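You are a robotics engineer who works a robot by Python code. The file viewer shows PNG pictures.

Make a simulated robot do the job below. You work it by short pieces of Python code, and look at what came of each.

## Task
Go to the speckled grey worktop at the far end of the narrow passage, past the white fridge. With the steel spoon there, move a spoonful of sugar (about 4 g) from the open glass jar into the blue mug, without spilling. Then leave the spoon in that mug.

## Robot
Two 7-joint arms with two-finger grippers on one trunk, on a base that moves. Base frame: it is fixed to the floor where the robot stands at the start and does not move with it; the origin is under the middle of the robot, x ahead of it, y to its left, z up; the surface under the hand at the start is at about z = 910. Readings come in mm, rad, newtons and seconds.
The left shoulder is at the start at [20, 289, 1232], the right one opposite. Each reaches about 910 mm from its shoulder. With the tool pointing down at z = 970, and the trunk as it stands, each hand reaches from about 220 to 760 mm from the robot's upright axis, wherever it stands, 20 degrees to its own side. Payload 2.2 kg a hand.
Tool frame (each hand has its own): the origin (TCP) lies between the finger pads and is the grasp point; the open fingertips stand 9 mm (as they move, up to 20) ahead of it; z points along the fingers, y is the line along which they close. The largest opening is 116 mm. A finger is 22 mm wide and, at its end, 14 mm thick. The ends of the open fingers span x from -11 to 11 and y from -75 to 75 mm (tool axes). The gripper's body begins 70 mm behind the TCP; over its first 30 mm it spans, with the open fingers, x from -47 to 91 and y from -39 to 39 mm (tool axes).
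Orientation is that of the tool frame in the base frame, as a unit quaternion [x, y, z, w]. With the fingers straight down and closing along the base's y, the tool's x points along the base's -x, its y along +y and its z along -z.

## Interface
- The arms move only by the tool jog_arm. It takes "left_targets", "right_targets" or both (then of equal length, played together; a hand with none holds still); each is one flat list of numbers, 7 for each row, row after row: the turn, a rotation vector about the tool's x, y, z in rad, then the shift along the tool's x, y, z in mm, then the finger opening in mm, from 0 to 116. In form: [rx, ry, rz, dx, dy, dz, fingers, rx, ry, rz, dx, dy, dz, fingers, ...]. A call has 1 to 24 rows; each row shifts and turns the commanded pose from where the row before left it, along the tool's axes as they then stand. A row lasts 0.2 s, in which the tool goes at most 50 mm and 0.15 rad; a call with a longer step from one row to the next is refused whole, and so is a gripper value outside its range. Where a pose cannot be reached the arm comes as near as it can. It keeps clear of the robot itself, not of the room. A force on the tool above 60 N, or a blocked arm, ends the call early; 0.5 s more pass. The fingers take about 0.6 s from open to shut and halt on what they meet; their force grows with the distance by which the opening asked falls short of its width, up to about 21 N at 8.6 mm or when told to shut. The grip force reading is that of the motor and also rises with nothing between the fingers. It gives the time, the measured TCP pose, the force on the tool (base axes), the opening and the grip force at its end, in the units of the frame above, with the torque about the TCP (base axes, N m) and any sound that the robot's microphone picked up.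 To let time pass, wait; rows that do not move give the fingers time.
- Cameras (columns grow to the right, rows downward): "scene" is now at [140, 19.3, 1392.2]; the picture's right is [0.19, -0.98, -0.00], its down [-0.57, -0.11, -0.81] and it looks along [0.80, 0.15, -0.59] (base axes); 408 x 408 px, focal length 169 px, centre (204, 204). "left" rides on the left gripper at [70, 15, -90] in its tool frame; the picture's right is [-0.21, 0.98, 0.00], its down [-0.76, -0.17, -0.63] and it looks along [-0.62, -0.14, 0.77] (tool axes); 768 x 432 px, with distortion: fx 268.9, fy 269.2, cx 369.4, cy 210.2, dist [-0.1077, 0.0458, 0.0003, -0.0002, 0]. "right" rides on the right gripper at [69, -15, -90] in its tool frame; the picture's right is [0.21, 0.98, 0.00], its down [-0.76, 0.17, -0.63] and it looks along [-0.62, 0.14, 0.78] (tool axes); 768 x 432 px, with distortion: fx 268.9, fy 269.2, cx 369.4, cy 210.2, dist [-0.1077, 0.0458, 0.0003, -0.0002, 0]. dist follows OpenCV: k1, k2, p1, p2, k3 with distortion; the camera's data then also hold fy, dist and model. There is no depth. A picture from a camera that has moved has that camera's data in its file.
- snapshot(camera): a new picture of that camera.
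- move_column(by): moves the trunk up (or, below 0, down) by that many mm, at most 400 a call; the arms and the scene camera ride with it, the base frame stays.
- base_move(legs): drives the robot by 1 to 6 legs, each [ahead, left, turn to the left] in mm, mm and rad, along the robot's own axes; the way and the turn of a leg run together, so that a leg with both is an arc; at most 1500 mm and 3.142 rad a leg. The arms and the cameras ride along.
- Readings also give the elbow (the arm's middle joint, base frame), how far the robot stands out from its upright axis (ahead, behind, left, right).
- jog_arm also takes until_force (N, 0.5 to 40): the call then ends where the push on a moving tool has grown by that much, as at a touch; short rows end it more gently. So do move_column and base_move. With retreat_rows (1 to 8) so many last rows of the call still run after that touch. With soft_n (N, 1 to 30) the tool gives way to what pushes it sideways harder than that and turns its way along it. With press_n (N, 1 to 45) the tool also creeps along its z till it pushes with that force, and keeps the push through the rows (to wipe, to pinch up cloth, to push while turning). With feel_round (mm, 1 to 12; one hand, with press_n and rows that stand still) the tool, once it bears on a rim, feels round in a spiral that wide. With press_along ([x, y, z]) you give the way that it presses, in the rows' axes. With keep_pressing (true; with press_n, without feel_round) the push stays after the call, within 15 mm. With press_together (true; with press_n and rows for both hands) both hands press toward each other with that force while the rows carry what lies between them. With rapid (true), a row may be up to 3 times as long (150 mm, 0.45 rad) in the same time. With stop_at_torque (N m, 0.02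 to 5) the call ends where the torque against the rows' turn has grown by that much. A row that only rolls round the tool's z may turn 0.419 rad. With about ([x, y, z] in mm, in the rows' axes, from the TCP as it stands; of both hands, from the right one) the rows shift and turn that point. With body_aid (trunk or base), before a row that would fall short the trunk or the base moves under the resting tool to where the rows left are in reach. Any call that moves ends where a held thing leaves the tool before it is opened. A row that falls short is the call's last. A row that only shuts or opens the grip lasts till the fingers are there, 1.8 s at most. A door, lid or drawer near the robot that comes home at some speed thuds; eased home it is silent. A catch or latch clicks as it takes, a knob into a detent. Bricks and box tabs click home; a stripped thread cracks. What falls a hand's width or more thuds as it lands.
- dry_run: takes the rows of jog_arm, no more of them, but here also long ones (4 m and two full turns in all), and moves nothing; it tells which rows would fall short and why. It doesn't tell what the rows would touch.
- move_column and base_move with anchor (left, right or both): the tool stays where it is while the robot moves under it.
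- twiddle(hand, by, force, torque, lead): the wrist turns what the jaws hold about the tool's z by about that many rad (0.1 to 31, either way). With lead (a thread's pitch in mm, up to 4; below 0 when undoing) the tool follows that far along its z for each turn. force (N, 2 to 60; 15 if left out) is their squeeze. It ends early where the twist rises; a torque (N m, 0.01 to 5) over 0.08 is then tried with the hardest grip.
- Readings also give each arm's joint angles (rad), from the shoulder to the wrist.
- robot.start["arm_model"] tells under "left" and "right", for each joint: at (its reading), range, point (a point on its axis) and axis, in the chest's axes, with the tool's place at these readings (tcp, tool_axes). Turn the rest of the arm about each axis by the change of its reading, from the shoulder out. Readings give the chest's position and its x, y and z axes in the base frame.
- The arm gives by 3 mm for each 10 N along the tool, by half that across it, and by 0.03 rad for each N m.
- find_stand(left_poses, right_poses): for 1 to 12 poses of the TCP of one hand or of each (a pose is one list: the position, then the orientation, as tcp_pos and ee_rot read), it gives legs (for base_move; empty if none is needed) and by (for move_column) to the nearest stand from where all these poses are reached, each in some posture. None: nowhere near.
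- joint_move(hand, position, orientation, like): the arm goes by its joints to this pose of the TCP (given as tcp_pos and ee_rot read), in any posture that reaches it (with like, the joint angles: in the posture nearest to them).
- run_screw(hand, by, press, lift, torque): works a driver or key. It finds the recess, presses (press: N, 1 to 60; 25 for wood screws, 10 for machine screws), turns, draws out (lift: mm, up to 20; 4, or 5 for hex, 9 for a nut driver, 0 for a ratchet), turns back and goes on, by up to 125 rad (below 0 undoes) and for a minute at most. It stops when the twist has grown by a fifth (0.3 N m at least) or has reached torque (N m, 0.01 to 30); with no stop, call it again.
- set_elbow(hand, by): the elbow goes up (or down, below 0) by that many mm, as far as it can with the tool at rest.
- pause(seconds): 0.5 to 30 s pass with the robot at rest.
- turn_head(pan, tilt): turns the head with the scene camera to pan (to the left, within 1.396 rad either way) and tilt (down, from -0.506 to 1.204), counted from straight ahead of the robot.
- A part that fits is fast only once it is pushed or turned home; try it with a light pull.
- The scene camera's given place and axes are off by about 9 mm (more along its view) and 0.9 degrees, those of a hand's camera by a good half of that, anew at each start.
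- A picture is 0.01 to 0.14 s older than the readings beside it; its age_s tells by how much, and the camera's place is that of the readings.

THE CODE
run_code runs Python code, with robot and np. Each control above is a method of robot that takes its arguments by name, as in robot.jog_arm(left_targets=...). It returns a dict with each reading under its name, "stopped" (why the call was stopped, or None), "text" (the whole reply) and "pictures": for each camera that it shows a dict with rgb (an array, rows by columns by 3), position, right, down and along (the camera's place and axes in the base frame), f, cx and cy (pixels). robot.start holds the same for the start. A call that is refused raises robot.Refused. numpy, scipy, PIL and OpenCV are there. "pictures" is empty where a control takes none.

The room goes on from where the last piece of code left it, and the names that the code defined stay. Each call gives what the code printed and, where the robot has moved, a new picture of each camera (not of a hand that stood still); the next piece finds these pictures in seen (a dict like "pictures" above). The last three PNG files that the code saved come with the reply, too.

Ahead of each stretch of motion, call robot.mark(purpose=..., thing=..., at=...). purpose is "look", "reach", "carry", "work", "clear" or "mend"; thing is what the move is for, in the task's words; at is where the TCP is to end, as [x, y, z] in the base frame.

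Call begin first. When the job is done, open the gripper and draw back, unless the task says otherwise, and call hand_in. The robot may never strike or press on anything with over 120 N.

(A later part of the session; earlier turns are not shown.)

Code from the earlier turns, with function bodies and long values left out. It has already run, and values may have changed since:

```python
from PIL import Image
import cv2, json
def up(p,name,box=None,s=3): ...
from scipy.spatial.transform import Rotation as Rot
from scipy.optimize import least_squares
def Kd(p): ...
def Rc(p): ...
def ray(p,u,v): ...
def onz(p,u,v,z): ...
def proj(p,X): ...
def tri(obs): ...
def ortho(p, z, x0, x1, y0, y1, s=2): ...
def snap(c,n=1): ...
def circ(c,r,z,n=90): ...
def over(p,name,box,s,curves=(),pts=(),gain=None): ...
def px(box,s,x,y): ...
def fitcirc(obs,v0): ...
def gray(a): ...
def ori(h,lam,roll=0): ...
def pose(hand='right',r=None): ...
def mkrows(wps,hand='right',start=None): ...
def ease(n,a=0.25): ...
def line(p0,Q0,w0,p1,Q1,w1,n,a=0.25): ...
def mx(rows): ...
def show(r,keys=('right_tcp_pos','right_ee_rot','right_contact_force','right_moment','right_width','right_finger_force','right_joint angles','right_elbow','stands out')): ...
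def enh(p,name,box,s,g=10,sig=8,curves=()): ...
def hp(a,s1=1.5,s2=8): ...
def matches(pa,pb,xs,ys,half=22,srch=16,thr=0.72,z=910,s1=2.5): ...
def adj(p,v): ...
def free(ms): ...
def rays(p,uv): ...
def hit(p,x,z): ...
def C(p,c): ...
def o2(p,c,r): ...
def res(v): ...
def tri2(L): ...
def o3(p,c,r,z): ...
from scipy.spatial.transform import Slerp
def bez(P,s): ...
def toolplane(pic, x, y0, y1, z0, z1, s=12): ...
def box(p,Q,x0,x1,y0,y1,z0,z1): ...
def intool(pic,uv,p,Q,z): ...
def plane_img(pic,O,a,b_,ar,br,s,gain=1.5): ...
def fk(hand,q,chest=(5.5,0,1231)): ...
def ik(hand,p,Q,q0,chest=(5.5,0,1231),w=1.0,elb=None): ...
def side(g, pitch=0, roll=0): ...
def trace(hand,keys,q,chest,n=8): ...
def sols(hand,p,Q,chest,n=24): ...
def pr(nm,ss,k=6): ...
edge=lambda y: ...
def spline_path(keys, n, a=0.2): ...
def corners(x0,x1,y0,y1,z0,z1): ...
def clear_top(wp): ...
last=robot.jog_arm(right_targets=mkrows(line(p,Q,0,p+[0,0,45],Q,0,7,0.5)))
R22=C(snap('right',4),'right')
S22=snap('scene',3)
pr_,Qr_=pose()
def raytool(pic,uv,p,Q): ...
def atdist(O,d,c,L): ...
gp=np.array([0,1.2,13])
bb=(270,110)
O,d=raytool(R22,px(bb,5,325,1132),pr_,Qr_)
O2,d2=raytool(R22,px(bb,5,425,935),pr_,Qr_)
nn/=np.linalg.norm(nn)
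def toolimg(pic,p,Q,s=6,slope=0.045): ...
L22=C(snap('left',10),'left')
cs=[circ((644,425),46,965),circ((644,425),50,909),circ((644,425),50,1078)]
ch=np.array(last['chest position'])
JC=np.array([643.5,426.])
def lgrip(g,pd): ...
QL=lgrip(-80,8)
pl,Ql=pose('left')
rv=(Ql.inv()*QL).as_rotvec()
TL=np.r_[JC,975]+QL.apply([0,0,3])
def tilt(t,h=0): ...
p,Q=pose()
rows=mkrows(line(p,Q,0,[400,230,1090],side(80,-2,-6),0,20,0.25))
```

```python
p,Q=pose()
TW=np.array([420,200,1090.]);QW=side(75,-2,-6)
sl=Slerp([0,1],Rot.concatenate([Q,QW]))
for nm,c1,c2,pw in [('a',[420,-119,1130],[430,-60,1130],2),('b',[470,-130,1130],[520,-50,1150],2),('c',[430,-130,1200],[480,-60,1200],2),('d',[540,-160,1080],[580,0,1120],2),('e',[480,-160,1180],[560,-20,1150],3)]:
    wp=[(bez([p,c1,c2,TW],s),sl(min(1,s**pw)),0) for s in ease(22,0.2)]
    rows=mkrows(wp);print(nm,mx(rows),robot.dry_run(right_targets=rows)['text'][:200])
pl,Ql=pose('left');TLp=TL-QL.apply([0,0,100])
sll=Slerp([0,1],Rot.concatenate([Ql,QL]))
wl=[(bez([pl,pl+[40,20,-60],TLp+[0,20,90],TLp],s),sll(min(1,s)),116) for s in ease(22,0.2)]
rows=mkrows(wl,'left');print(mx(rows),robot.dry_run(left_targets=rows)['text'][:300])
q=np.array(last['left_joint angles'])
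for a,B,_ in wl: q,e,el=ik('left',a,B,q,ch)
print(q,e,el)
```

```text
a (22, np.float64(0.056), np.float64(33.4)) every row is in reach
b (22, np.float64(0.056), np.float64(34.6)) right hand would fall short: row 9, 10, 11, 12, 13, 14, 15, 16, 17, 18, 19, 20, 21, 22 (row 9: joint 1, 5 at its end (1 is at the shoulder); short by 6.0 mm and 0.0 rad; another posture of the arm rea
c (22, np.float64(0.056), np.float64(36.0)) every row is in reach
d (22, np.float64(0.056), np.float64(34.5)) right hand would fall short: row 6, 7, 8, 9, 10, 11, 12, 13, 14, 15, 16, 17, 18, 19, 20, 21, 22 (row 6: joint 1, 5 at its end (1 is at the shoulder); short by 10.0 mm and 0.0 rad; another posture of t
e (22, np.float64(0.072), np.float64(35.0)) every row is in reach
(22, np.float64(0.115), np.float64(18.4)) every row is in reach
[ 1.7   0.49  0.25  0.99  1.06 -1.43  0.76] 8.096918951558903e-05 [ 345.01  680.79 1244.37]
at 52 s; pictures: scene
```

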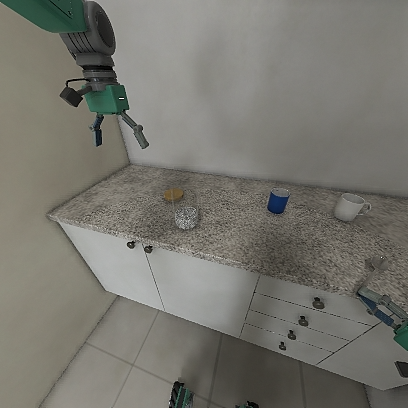

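```python
rest=[([385,410,1085],side(88,10,-6),0),([545,412,1075],side(88,38,-6),0),([545,412,1050],side(88,15,-6),0),([385,410,1085],side(88,-2,-6),0),([430,250,1085],side(75,-2,-6),0),([700,110,1030],side(55,-2,-6),0),([760,60,1070],side(55,66,-6),0),([700,-20,1100],side(55,50,-6),0)]
for nm,c1,c2,pw in [('a',[420,-119,1130],[430,-60,1130],2),('c',[430,-130,1200],[480,-60,1200],2),('e',[480,-160,1180],[560,-20,1150],3),('f',[420,-119,1160],[450,-60,1160],2)]:
    wp=[(bez([p,c1,c2,TW],s),sl(min(1,s**pw)),0) for s in np.linspace(0,1,15)[1:]]+rest
    rows=mkrows(wp);print(nm,mx(rows),robot.dry_run(right_targets=rows)['text'][:300])
    q=np.array(last['right_joint angles'])
    for a,B,_ in wp[:14]: q,e,el=ik('right',np.array(a,float),B,q,ch)
    print('   ',q,round(e,1),el)
```

```text
a (22, np.float64(1.187), np.float64(309.1)) right hand would fall short: row 21, 22 (row 21: joint 7 at its end (1 is at the shoulder); short by 30.0 mm and 0.401 rad; another posture of the arm reaches the last pose; with body_aid the robot looks for a place from which the rows are in reach)
    [ 2.01  0.55  0.64  2.21 -1.33  0.69  1.31] 0.0 [ 319.55 -236.91 1346.61]
c (22, np.float64(1.187), np.float64(309.1)) right hand would fall short: row 21, 22 (row 21: joint 7 at its end (1 is at the shoulder); short by 30.0 mm and 0.401 rad; another posture of the arm reaches the last pose; with body_aid the robot looks for a place from which the rows are in reach)
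    [ 2.05  0.5   0.58  2.21 -1.32  0.75  1.33] 0.0 [ 321.89 -222.41 1360.85]
e (22, np.float64(1.187), np.float64(309.1)) right hand would fall short: row 21, 22 (row 21: joint 7 at its end (1 is at the shoulder); short by 30.0 mm and 0.401 rad; another posture of the arm reaches the last pose; with body_aid the robot looks for a place from which the rows are in reach)
    [ 1.99  0.58  0.67  2.21 -1.34  0.65  1.29] 0.0 [ 317.99 -244.75 1338.07]
f (22, np.float64(1.187), np.float64(309.1)) right hand would fall short: row 21, 22 (row 21: joint 7 at its end (1 is at the shoulder); short by 30.0 mm and 0.401 rad; another posture of the arm reaches the last pose; with body_aid the robot looks for a place from which the rows are in reach)
    [ 2.03  0.53  0.61  2.21 -1.33  0.71  1.32] 0.0 [ 320.6  -230.88 1352.76]
at 52 s; pictures: scene
```

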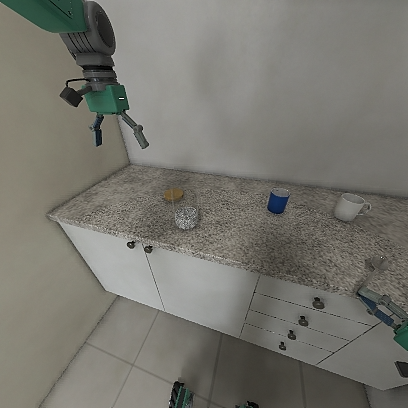

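```python
MC=np.array([803.,43.])
TIP=np.array([-163.5,0,19.5]);BOWL=np.array([-133.5,1,18])
def at(pt,X,Q): return np.array(X,float)-Q.apply(pt)
c1,c2,pw=[420,-119,1130],[430,-60,1130],2
for g in (45,35,25,15):
    Q1=side(g,-2,-6);Q2=side(g,35,-6);Q3=side(g,70,-6)
    r2=rest[:5]+[(at(BOWL,[*MC,1030],Q1),Q1,0),(at(TIP,[*MC,990],Q2),Q2,0),(at(TIP,[*MC,918],Q3),Q3,0)]
    wp=[(bez([p,c1,c2,TW],s),sl(min(1,s**pw)),0) for s in np.linspace(0,1,15)[1:]]+r2
    print(g,robot.dry_run(right_targets=mkrows(wp))['text'][:160])
    q=np.array(last['right_joint angles']);pp=(p,Q)
    for a,B,_ in wp:
        for a2,B2,_ in line(pp[0],pp[1],0,np.array(a,float),B,0,3,0.01): q,e,el=ik('right',a2,B2,q,ch)
        pp=(np.array(a,float),B)
    print('   ',q,round(e,1),el)
```

```text
45 right hand would fall short: row 22 (row 22: joint 7 at its end (1 is at the shoulder); short by 23.0 mm and 0.192 rad; another posture of the arm reaches the l
    [ 1.68  0.54  0.9   1.31 -1.57  0.55  3.  ] 30.5 [ 345.07 -227.48 1247.5 ]
35 every row is in reach
    [ 1.59  0.55  1.07  1.28 -1.45  0.43  2.84] 0.0 [ 345.11 -227.87 1224.72]
25 every row is in reach
    [ 1.47  0.56  1.3   1.35 -0.83  0.4   2.09] 0.0 [ 342.11 -228.82 1191.54]
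15 every row is in reach
    [ 1.52  0.48  1.22  1.37 -0.49  0.62  1.86] 0.0 [ 354.56 -205.16 1203.74]
at 52 s; pictures: scene
```

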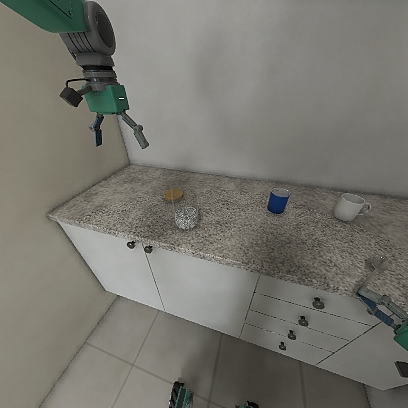

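```python
wr=[(bez([p,c1,c2,TW],s),sl(min(1,s**2)),0) for s in ease(22,0.25)]
wl=[(bez([pl,pl+[40,40,-60],TLp+[0,30,100],TLp],s),sll(min(1,s)),116) for s in ease(22,0.25)]
LH=np.vstack([corners(-11,11,-75,75,-30,10),corners(-47,91,-48,48,-135,-70),corners(-55,55,-55,55,-260,-150)])
def clear_jar(wl):
    o=[]
    for a,B,_ in wl:
        X=a+B.apply(LH); o.append((np.min(np.maximum(X[:,2]-1078,np.hypot(*(X[:,:2]-JC).T)-50)).round(),(X[:,2].min()-910).round()))
    return np.array(o).T
print(clear_jar(wl))
rl,rr=mkrows(wl,'left'),mkrows(wr);print(mx(rl),mx(rr),robot.dry_run(left_targets=rl,right_targets=rr)['text'])
assert clear_jar(wl).min()>20
robot.mark(purpose='reach',thing='open glass jar',at=[float(x) for x in TL])
last=robot.jog_arm(left_targets=rl,right_targets=rr); show(last); show(last,['left_tcp_pos','left_ee_rot','left_joint angles','left_elbow','left_width'])
L23=C(snap('left',8),'left');R23=C(snap('right',8),'right');pl,Ql=pose('left');pr_,Qr_=pose()
cs=[circ(JC,45.5,965),circ(JC,49.5,909),circ(JC,49.5,1078)]
over(L23,'a.png',(150,0,620,432),2.6,cs,gain=1.4)
Image.fromarray(toolimg(R23,pr_,Qr_)).save('b.png')
```

```text
[[181. 175. 176. 171. 163. 152. 140. 127. 112.  96.  79.  61.  46.  40.
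   44.  50.  54.  58.  61.  62.  63.  63.]
 [349. 343. 334. 321. 305. 287. 269. 250. 232. 214. 196. 179. 162. 146.
  130. 115.  97.  78.  63.  52.  45.  42.]]
(22, np.float64(0.121), np.float64(19.3)) (22, np.float64(0.056), np.float64(33.2)) every row is in reach
stopped None t 57.1
  right_tcp_pos [420.6, 198.5, 1090.8]
  right_ee_rot [0.085, 0.739, 0.66, 0.101]
  right_contact_force [-0.2, -0.2, -0.8]
  right_moment [-0.01, 0.05, 0.0]
  right_width 2.5
  right_finger_force 19.3
  right_joint angles [1.902, 0.686, 0.785, 2.229, -1.354, 0.525, 1.23]
  right_elbow [306.9, -273.4, 1309.3]
  stands out [702.0, 275.0, 547.0, 582.0]
stopped None t 57.1
  left_tcp_pos [626.3, 521.5, 989.4]
  left_ee_rot [0.58, -0.486, 0.501, 0.421]
  left_joint angles [1.73, 0.511, 0.255, 1.051, 1.042, -1.398, 0.738]
  left_elbow [341.2, 688.4, 1256.0]
  left_width 114.4
at 57 s; pictures: scene, right, left, a.png, b.png
```

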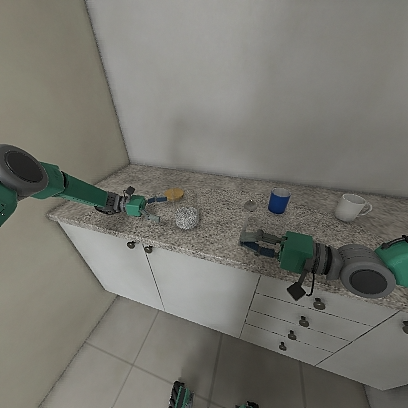

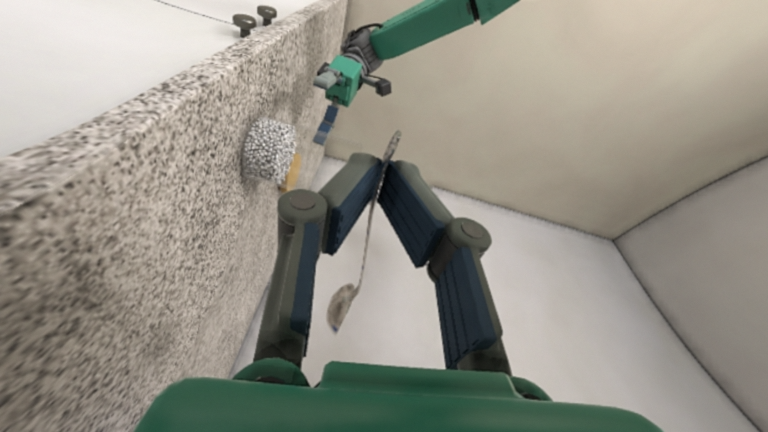

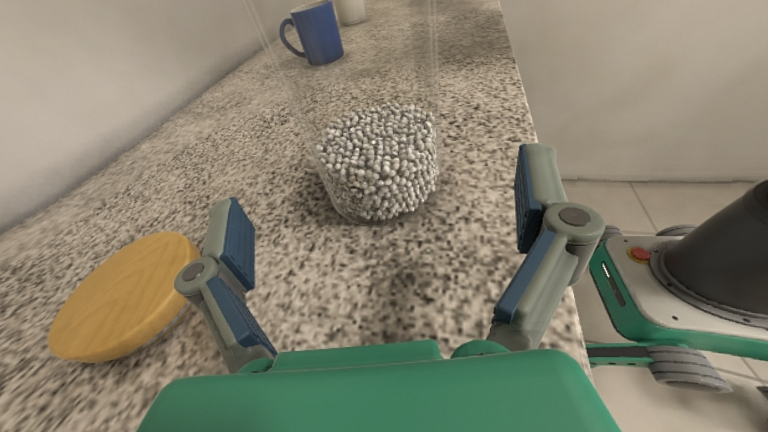

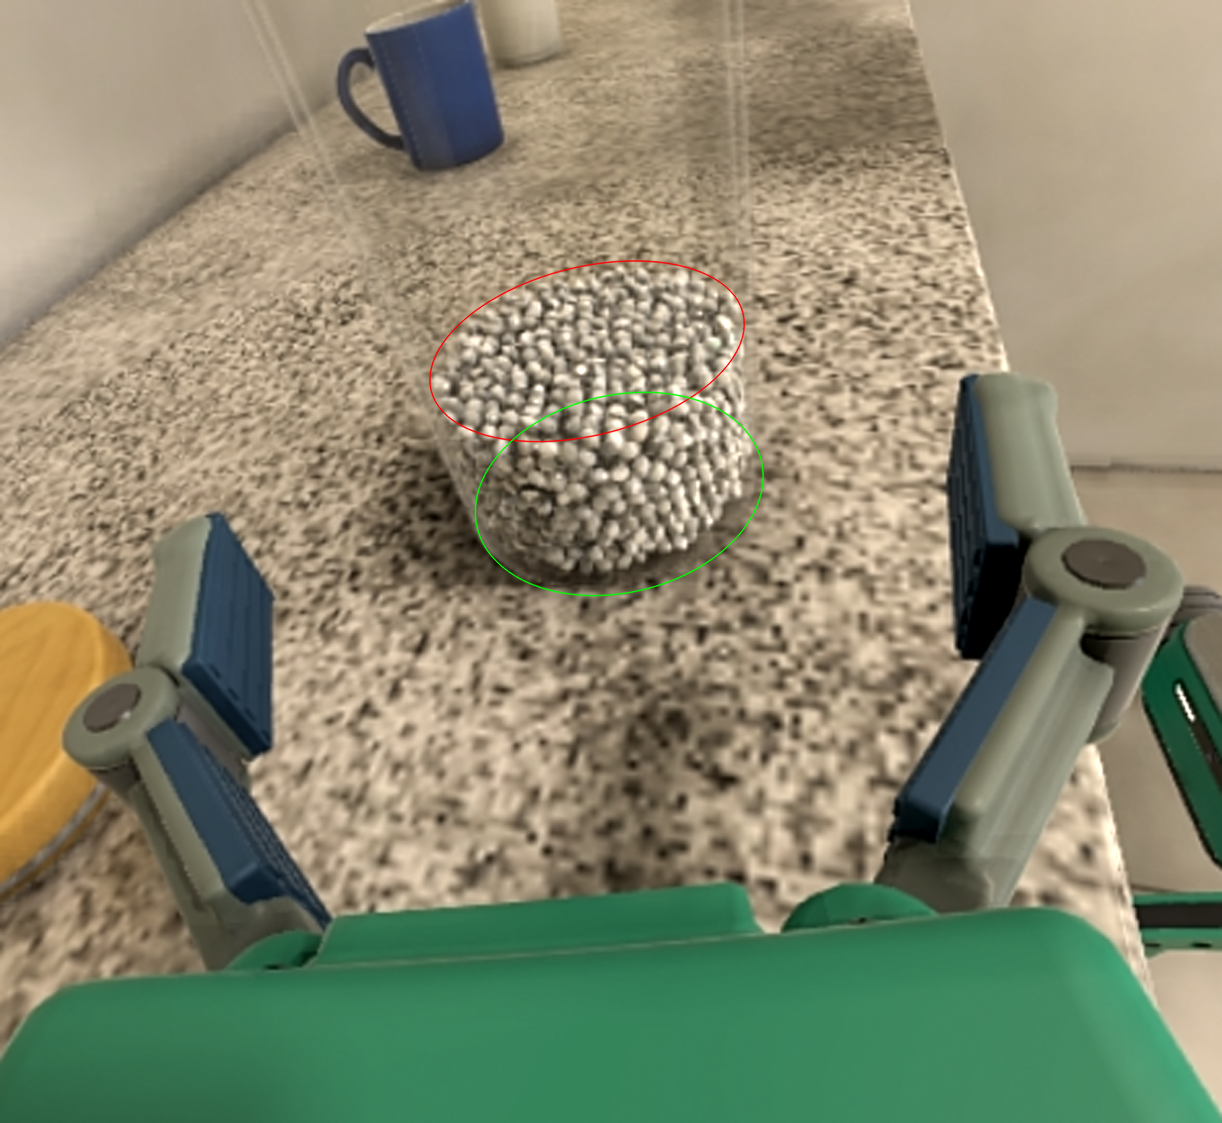

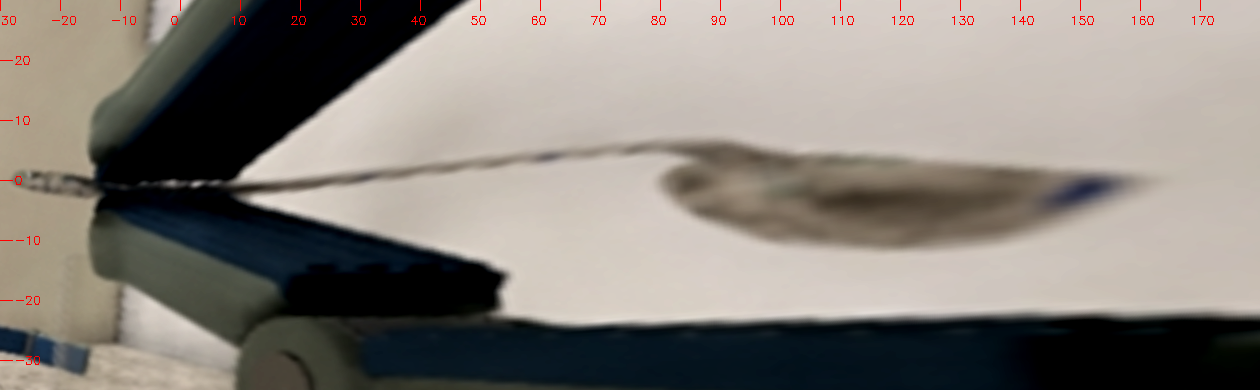

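```python
bj=(150,0,620,432)
def res(v):
    o=[]
    for (x,y),sg in [((244,0),1),((300,122),1),((350,230),1),((432,420),1),((745,0),-1),((747,120),-1),((749,240),-1)]:
        O,d=ray(L23,*px(bj,2.6,x,y));d2=d[:2]/np.linalg.norm(d[:2]);w=v[:2]-O[:2];o.append(abs(d2[0]*w[1]-d2[1]*w[0])-v[2])
    return np.array(o)
r=least_squares(lambda v:np.r_[res(v),0.5*(v[2]-49)],[643,426,49]);print(r.x,r.fun)
print(Ql.inv().apply(np.r_[r.x[:2],975]-pl),Ql.inv().apply(L23['position']-pl))
for uv in [(236,198),(521,146),(254,228),(515,184)]:
    O,d=raytool(L23,uv,pl,Ql);print(uv,O+d*(11-O[0])/d[0],O+d*(-11-O[0])/d[0])
over(L23,'a.png',(305,90,450,230),8,gain=1.4)
enh(R23,'b.png',(230,100,480,230),5,14,5,[circ(JC,49.5,1078)])
```

```text
[643.93 424.7   48.88] [ 0.57  0.15 -0.47 -0.27  0.62  0.05 -0.68 -0.06]
[-0.06 -0.56 99.43] [ 67.    14.31 -92.08]
(236, 198) [ 11.   -59.94   3.01] [-11.   -89.11  40.37]
(521, 146) [11.   62.45  2.73] [-11.    81.36  39.98]
(254, 228) [ 11.   -41.82 -20.78] [-11.   -63.88   7.23]
(515, 184) [ 11.    50.45 -20.45] [-11.    64.64   7.68]
at 57 s; pictures: a.png, b.png
```

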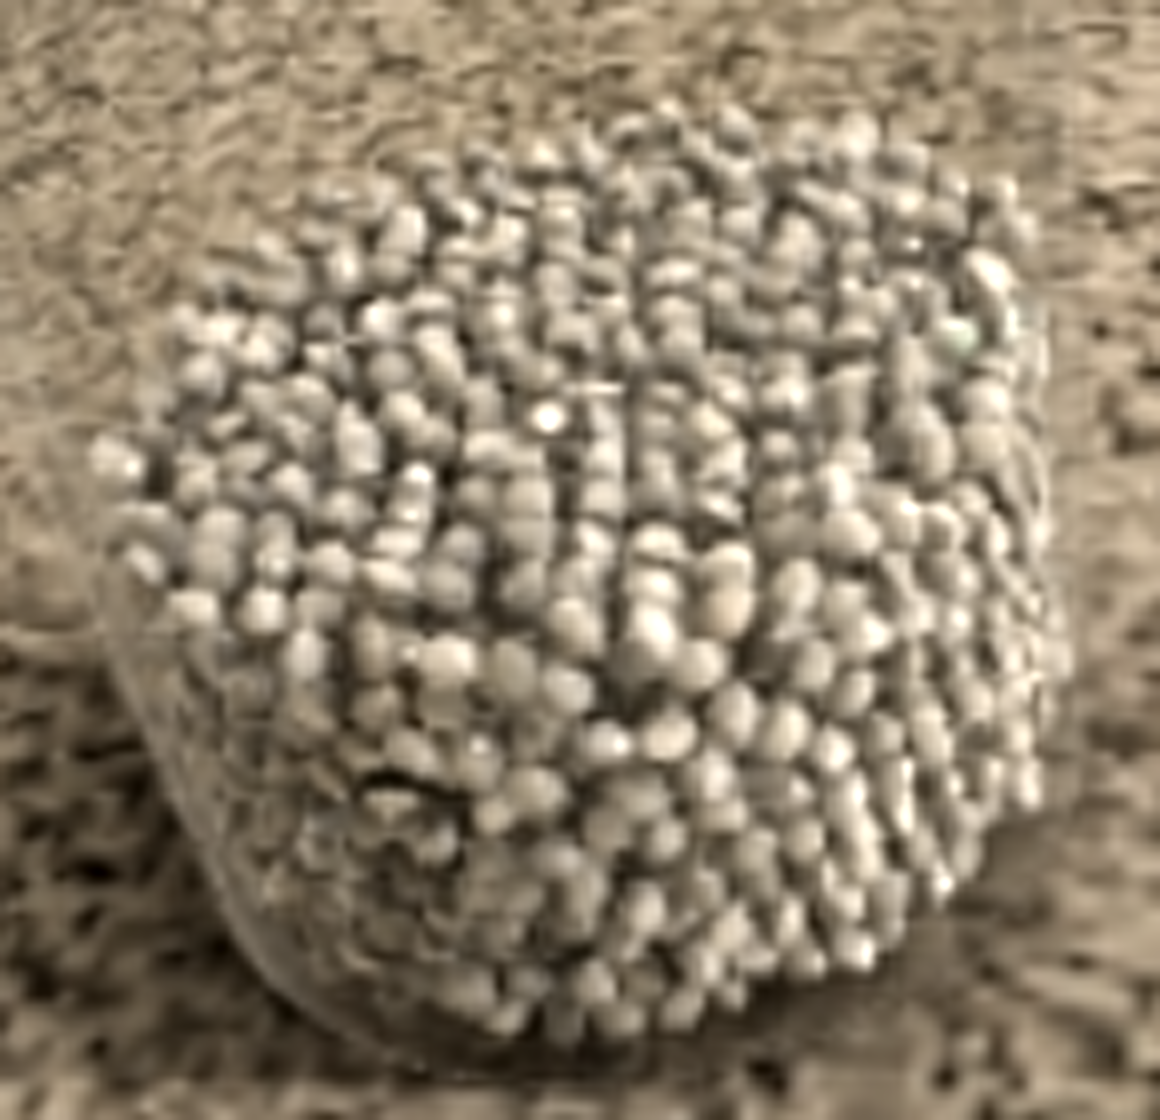

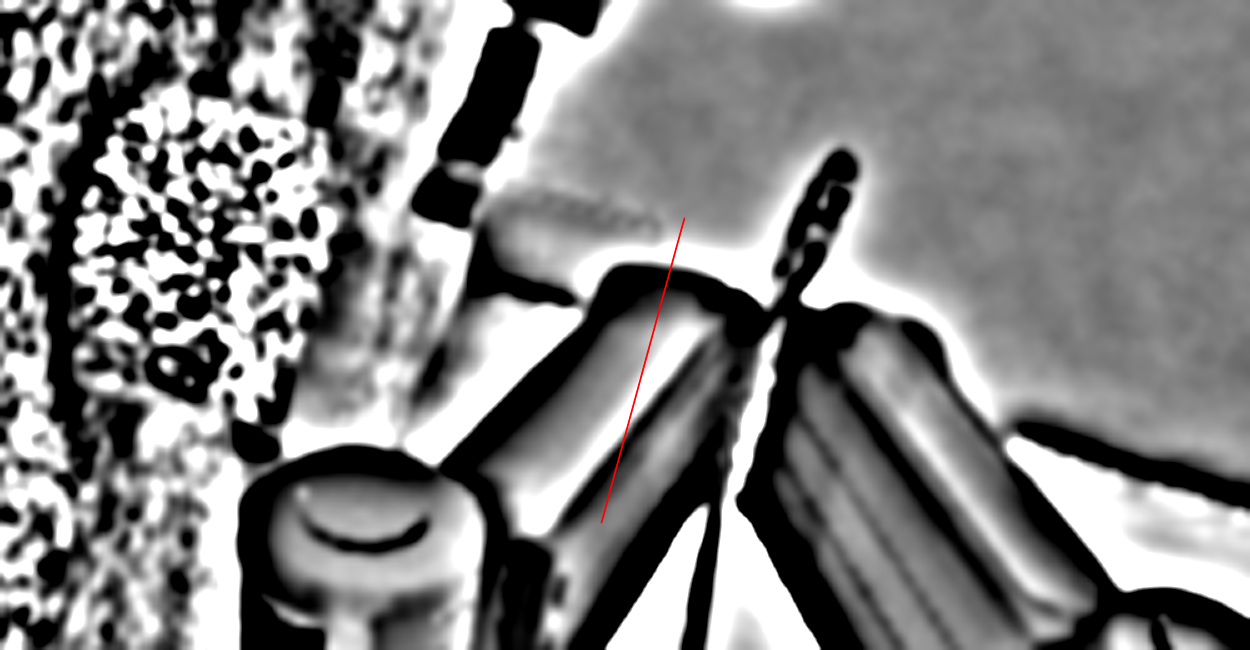

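```python
JC=r.x[:2].copy()
TL=np.r_[JC,975]+QL.apply([0,-0.8,4]);pl,Ql=pose('left')
robot.mark(purpose='reach',thing='open glass jar',at=[float(x) for x in TL])
last=robot.jog_arm(left_targets=mkrows(line(pl,Ql,116,TL,QL,116,9,0.35),'left'))
LK=['left_tcp_pos','left_ee_rot','left_contact_force','left_moment','left_width','left_finger_force','left_joint angles']
show(last,LK)
F0=np.array(last['left_contact_force'])
if last['stopped'] is None and np.linalg.norm(F0)<4:
    last=robot.jog_arm(left_targets=[0,0,0,0,0,0,104, 0,0,0,0,0,0,96, 0,0,0,0,0,0,80, 0,0,0,0,0,0,80]);show(last,LK)
L24=C(snap('left',4),'left');plg,Qlg=pose('left')
over(L24,'a.png',(150,0,620,432),2.6,[circ(JC,45.5,965)],gain=1.3)
```

```text
stopped None t 59.8
  left_tcp_pos [645.2, 420.0, 975.6]
  left_ee_rot [0.577, -0.484, 0.503, 0.425]
  left_contact_force [0.2, -0.2, -0.8]
  left_moment [0.01, -0.01, 0.01]
  left_width 114.4
  left_finger_force 0.0
  left_joint angles [1.714, 0.367, 0.318, 1.084, 1.147, -1.265, 0.714]
stopped None t 61.6
  left_tcp_pos [644.5, 420.7, 975.7]
  left_ee_rot [0.577, -0.484, 0.504, 0.423]
  left_contact_force [-2.1, 0.9, 0.3]
  left_moment [-0.05, -0.08, -0.03]
  left_width 100.7
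  left_finger_force 20.7
  left_joint angles [1.71, 0.365, 0.318, 1.077, 1.145, -1.267, 0.712]
at 62 s; pictures: scene, left, a.png
```

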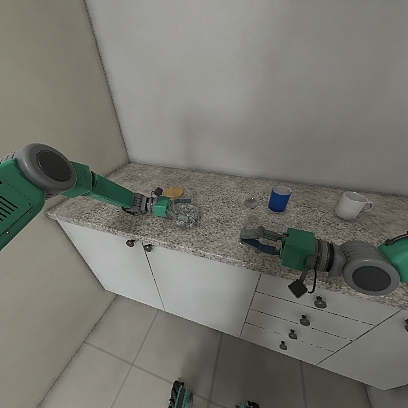

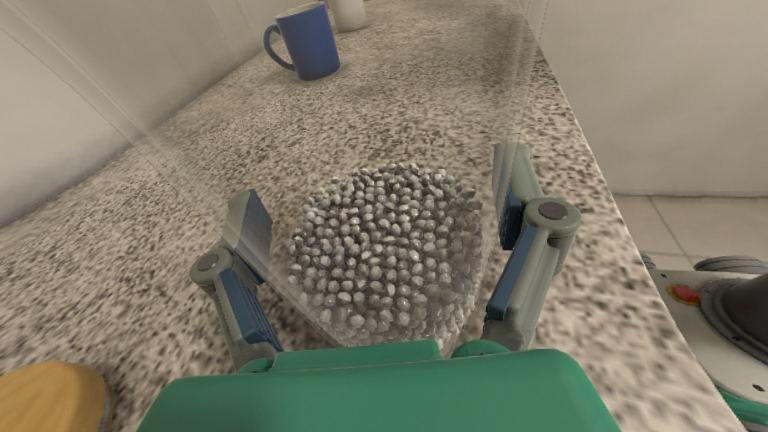

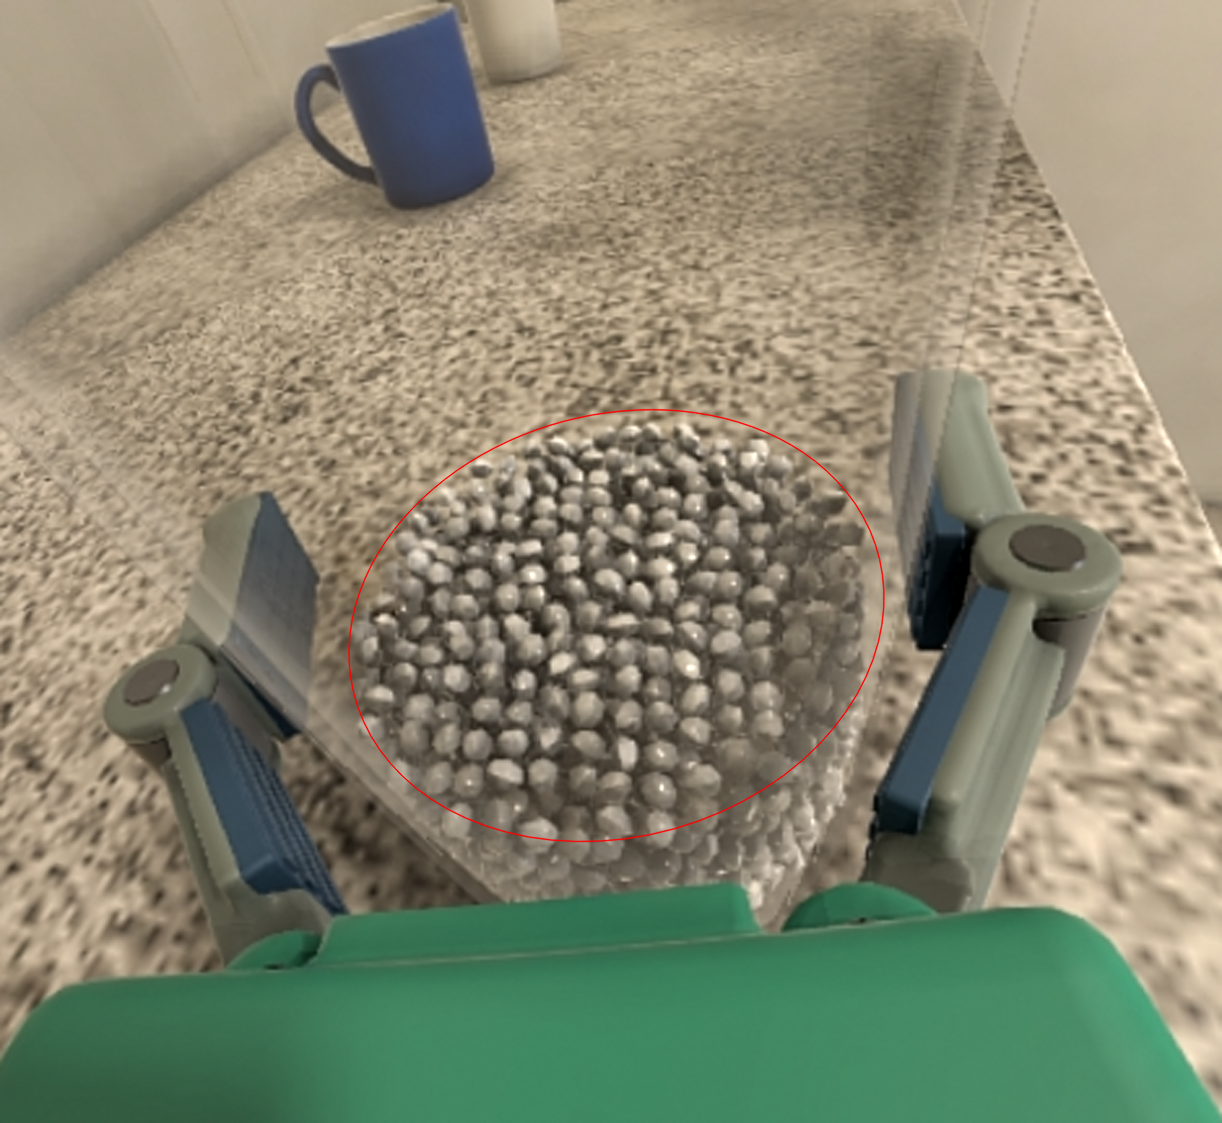

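```python
L24=C(snap('left',10),'left')
im=ortho(L24,961,JC[0]-52,JC[0]+52,JC[1]-52,JC[1]+52,10)
im=np.clip((im.astype(float)-im.mean())*1.6+128,0,255).astype(np.uint8)
Image.fromarray(im).save('a.png')
g=gray(im);g=cv2.GaussianBlur(g,(0,0),4)-cv2.GaussianBlur(g,(0,0),25)
yy,xx=np.mgrid[:g.shape[0],:g.shape[1]];w=np.clip(1-(np.hypot(yy-520,xx-520)/430)**4,0,1);g*=w
F=np.abs(np.fft.fftshift(np.fft.fft2(g,(4096,4096))));c=2048;Fc=F[c-160:c+160,c-160:c+160]
Image.fromarray(cv2.resize((Fc/Fc.max()*255).astype(np.uint8),None,fx=2,fy=2)).save('b.png')
from scipy.ndimage import maximum_filter
pk=np.argwhere((Fc==maximum_filter(Fc,9))&(Fc>0.5*Fc.max()))
for a in pk:
    k=a-160
    if k[0]>=0: print(k,round(409.6/np.hypot(*k),2),round(Fc[tuple(a)]/Fc.max(),2))
```

```text
[  3 -69] 5.93 0.55
[20 70] 5.63 0.59
[65 27] 5.82 0.54
[70  5] 5.84 1.0
at 62 s; pictures: a.png, b.png
```

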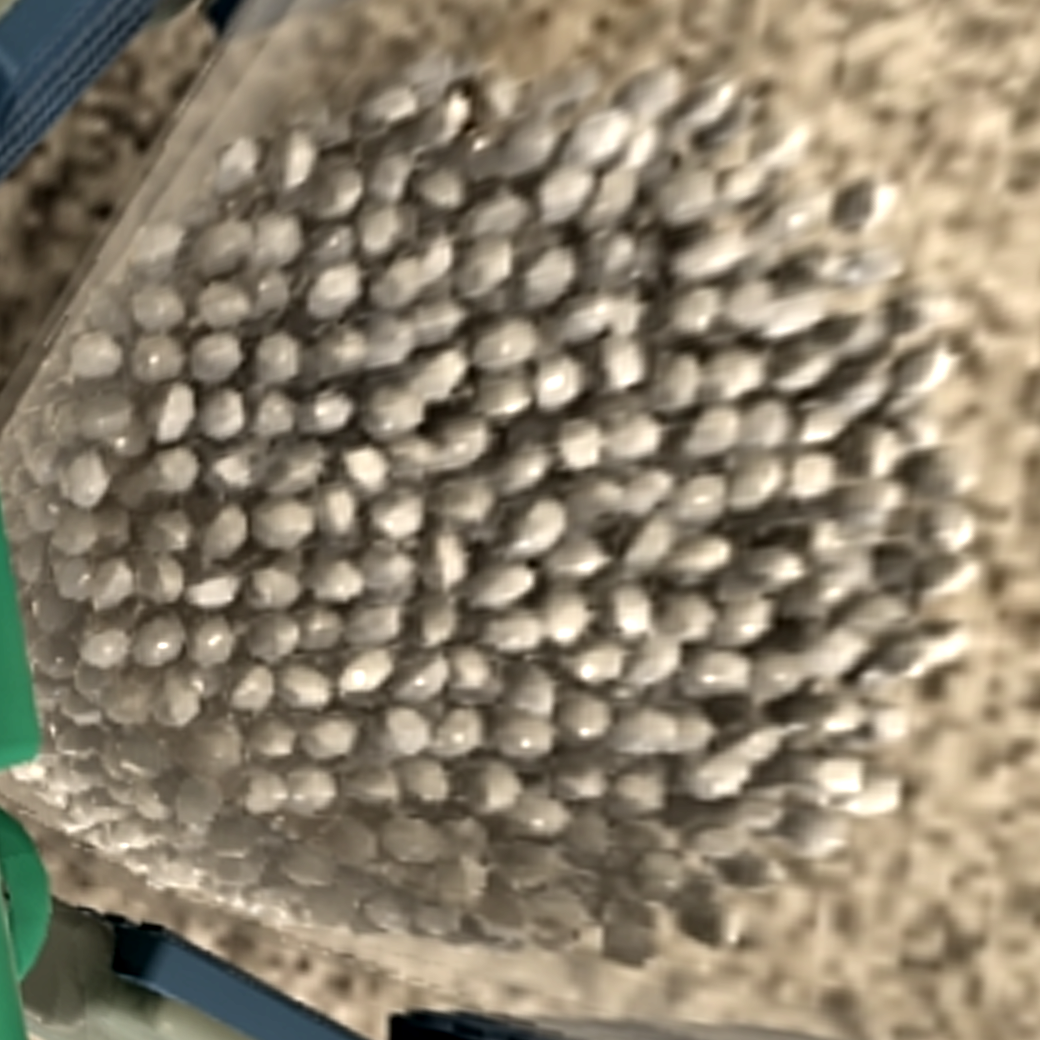

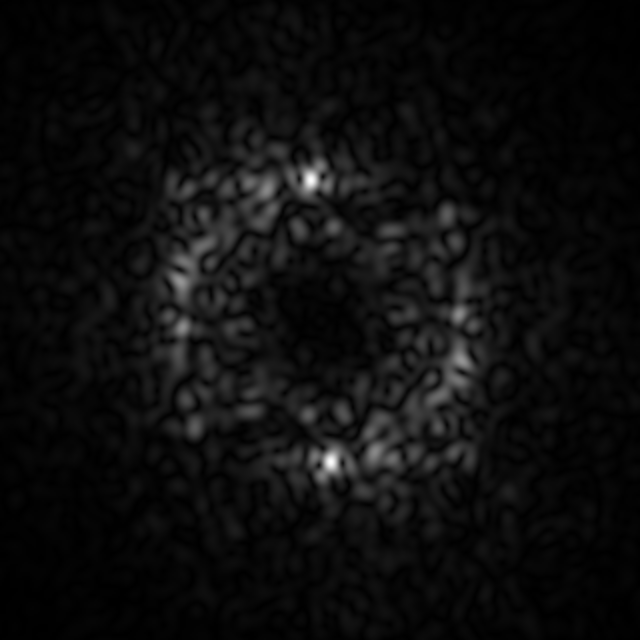

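```python
# jar frame in the left tool frame (origin: centre of the underside, z up its axis)
Jo=Qlg.inv().apply(np.r_[JC,910]-plg);JR=Qlg.inv()
def jar(r=None):
    p,Q=pose('left',r);return p+Q.apply(Jo),Q*JR
pl,Ql=pose('left')
robot.mark(purpose='carry',thing='open glass jar',at=[650,385,1010])
last=robot.jog_arm(left_targets=mkrows(line(pl,Ql,80,pl+[0,0,16],Ql,80,5,0.5),'left'));show(last,LK)
L25=C(snap('left',3),'left')
Image.fromarray(np.hstack([over(L24,None,(180,120,600,380),1.5),over(L25,None,(180,120,600,380),1.5)])).save('a.png')
```

```text
stopped None t 63.8
  left_tcp_pos [645.4, 421.6, 991.0]
  left_ee_rot [0.577, -0.483, 0.504, 0.424]
  left_contact_force [0.6, 0.2, -6.5]
  left_moment [-0.03, 0.01, -0.02]
  left_width 100.7
  left_finger_force 21.1
  left_joint angles [1.758, 0.377, 0.316, 1.124, 1.14, -1.255, 0.716]
at 64 s; pictures: scene, left, a.png
```

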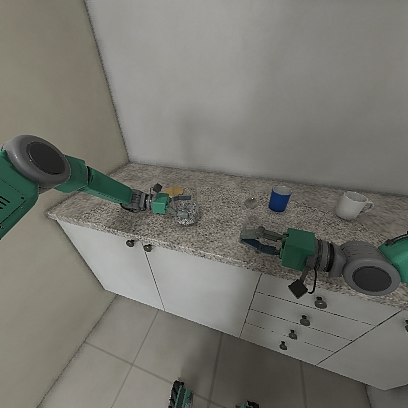

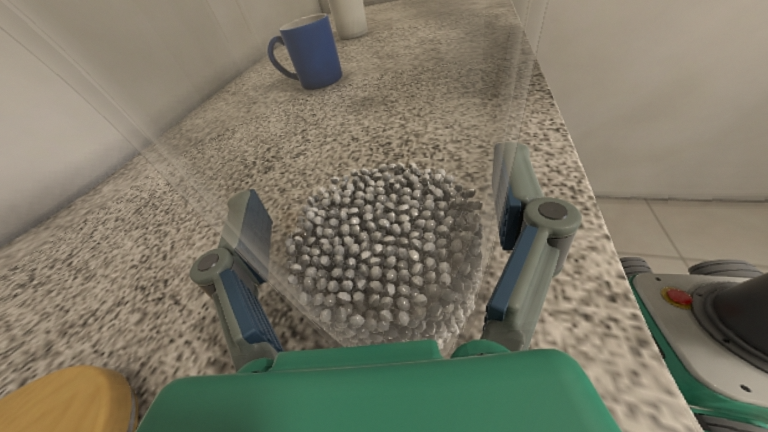

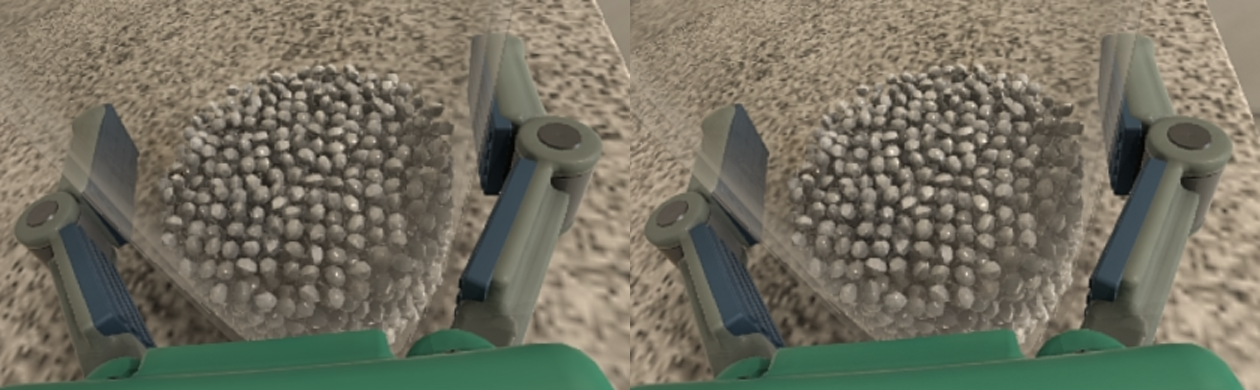

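```python
pl,Ql=pose('left');pr_,Qr_=pose()
TAU=50;HJ=166
TLt=np.array([660,381,1012.])
e1=ease(22,0.25)
wl=[(pl+(TLt-pl)*np.array([s,s,min(1,2*s-s*s)]),tilt(TAU*s)*QL,80) for s in e1]
ax=tilt(TAU).apply([0,0,1]);bv=tilt(TAU).apply([1,0,0])
Jt=TLt+(tilt(TAU)*QL).apply(Jo);mouth=Jt+HJ*ax;print(Jt,mouth,ax,bv)
QE=side(90,22,-6);TE=at(TIP,mouth+45*ax-8*bv,QE);print(TE)
wr=line(pr_,Qr_,0,TE,QE,0,22,0.3)
# spoon outline in the right tool frame
t_=np.linspace(0,2*np.pi,16,endpoint=False)
SP=np.vstack([np.c_[-133.5+30*np.cos(t_),1+1.0*np.cos(t_)+2*np.sin(t_),18+20.5*np.sin(t_)],[[-133,-11,19],[-118,-10,18],[-148,-8,19],[-128,-8,30],[-128,-10,6]]])
HD=np.array([[-x,y,14+0.04*x+dz] for x,y in [(0,0),(12,0),(25,1),(40,2.2),(55,3.8),(70,5.2),(85,6.5),(100,4.5)] for dz in (-5,5)])
RF=np.vstack([corners(-11,11,-14,14,10,20),corners(-11,11,-33,33,-32,-15),corners(-11,11,-36,36,-70,-60),corners(-27,27,-48,48,-135,-70),corners(-95,-45,-35,35,-145,-98)])
def jarclear(X,J,JQ):
    Y=JQ.inv().apply(X-J);rr=np.hypot(Y[:,0],Y[:,1]);dr=np.maximum(np.abs(rr-47.3)-1.8,0);dz=np.maximum(Y[:,2]-HJ,0);return np.hypot(dr,dz).min()
print([round(jarclear(b_[0]+b_[1].apply(np.vstack([SP,HD,RF])),a[0]+a[1].apply(Jo),a[1]*JR)) for a,b_ in zip(wl,wr)])
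rl,rr=mkrows(wl,'left'),mkrows(wr);print(mx(rl),mx(rr));tx=robot.dry_run(left_targets=rl,right_targets=rr)['text'];print(tx)
assert tx.startswith('every')
robot.mark(purpose='work',thing='open glass jar',at=[float(x) for x in TLt])
last=robot.jog_arm(left_targets=rl,right_targets=rr);show(last);show(last,LK)
L26=C(snap('left',6),'left');R26=C(snap('right',8),'right');S26=snap('scene',4)
def jarcurves(zs=(0,HJ),r=49):
    J,JQ=jar();return [J+JQ.apply(circ((0,0),r,z)) for z in zs]
over(R26,'a.png',(130,150,470,432),3.5,jarcurves(),gain=1.5)
over(S26,'b.png',(110,130,290,270),6,jarcurves(),gain=1.3)
```

```text
[709.92 385.33 969.32] [ 582.76  385.33 1076.02] [-0.77  0.    0.64] [0.64 0.   0.77]
[ 392.31  365.94 1161.96]
[188, 183, 176, 166, 155, 141, 127, 112, 99, 85, 72, 60, 49, 40, 33, 32, 35, 41, 47, 52, 56, 58]
(22, np.float64(0.05), np.float64(3.1)) (22, np.float64(0.03), np.float64(11.1))
every row is in reach
stopped None t 69.3
  right_tcp_pos [390.7, 368.3, 1163.5]
  right_ee_rot [0.128, 0.73, 0.657, -0.141]
  right_contact_force [-0.3, 0.2, -0.5]
  right_moment [0.02, 0.07, -0.01]
  right_width 2.5
  right_finger_force 19.6
  right_joint angles [1.899, 0.316, 1.112, 1.995, -1.522, 0.347, 2.049]
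  right_elbow [361.0, -145.4, 1323.6]
  stands out [713.0, 275.0, 490.0, 444.0]
stopped None t 69.3
  left_tcp_pos [661.1, 381.2, 1010.7]
  left_ee_rot [0.311, -0.621, 0.698, 0.177]
  left_contact_force [0.5, 0.5, -7.9]
  left_moment [-0.03, 0.08, 0.0]
  left_width 100.7
  left_finger_force 20.5
  left_joint angles [1.676, 0.387, 0.511, 1.091, 1.171, -1.225, -0.166]
at 69 s; pictures: scene, right, left, a.png, b.png
```

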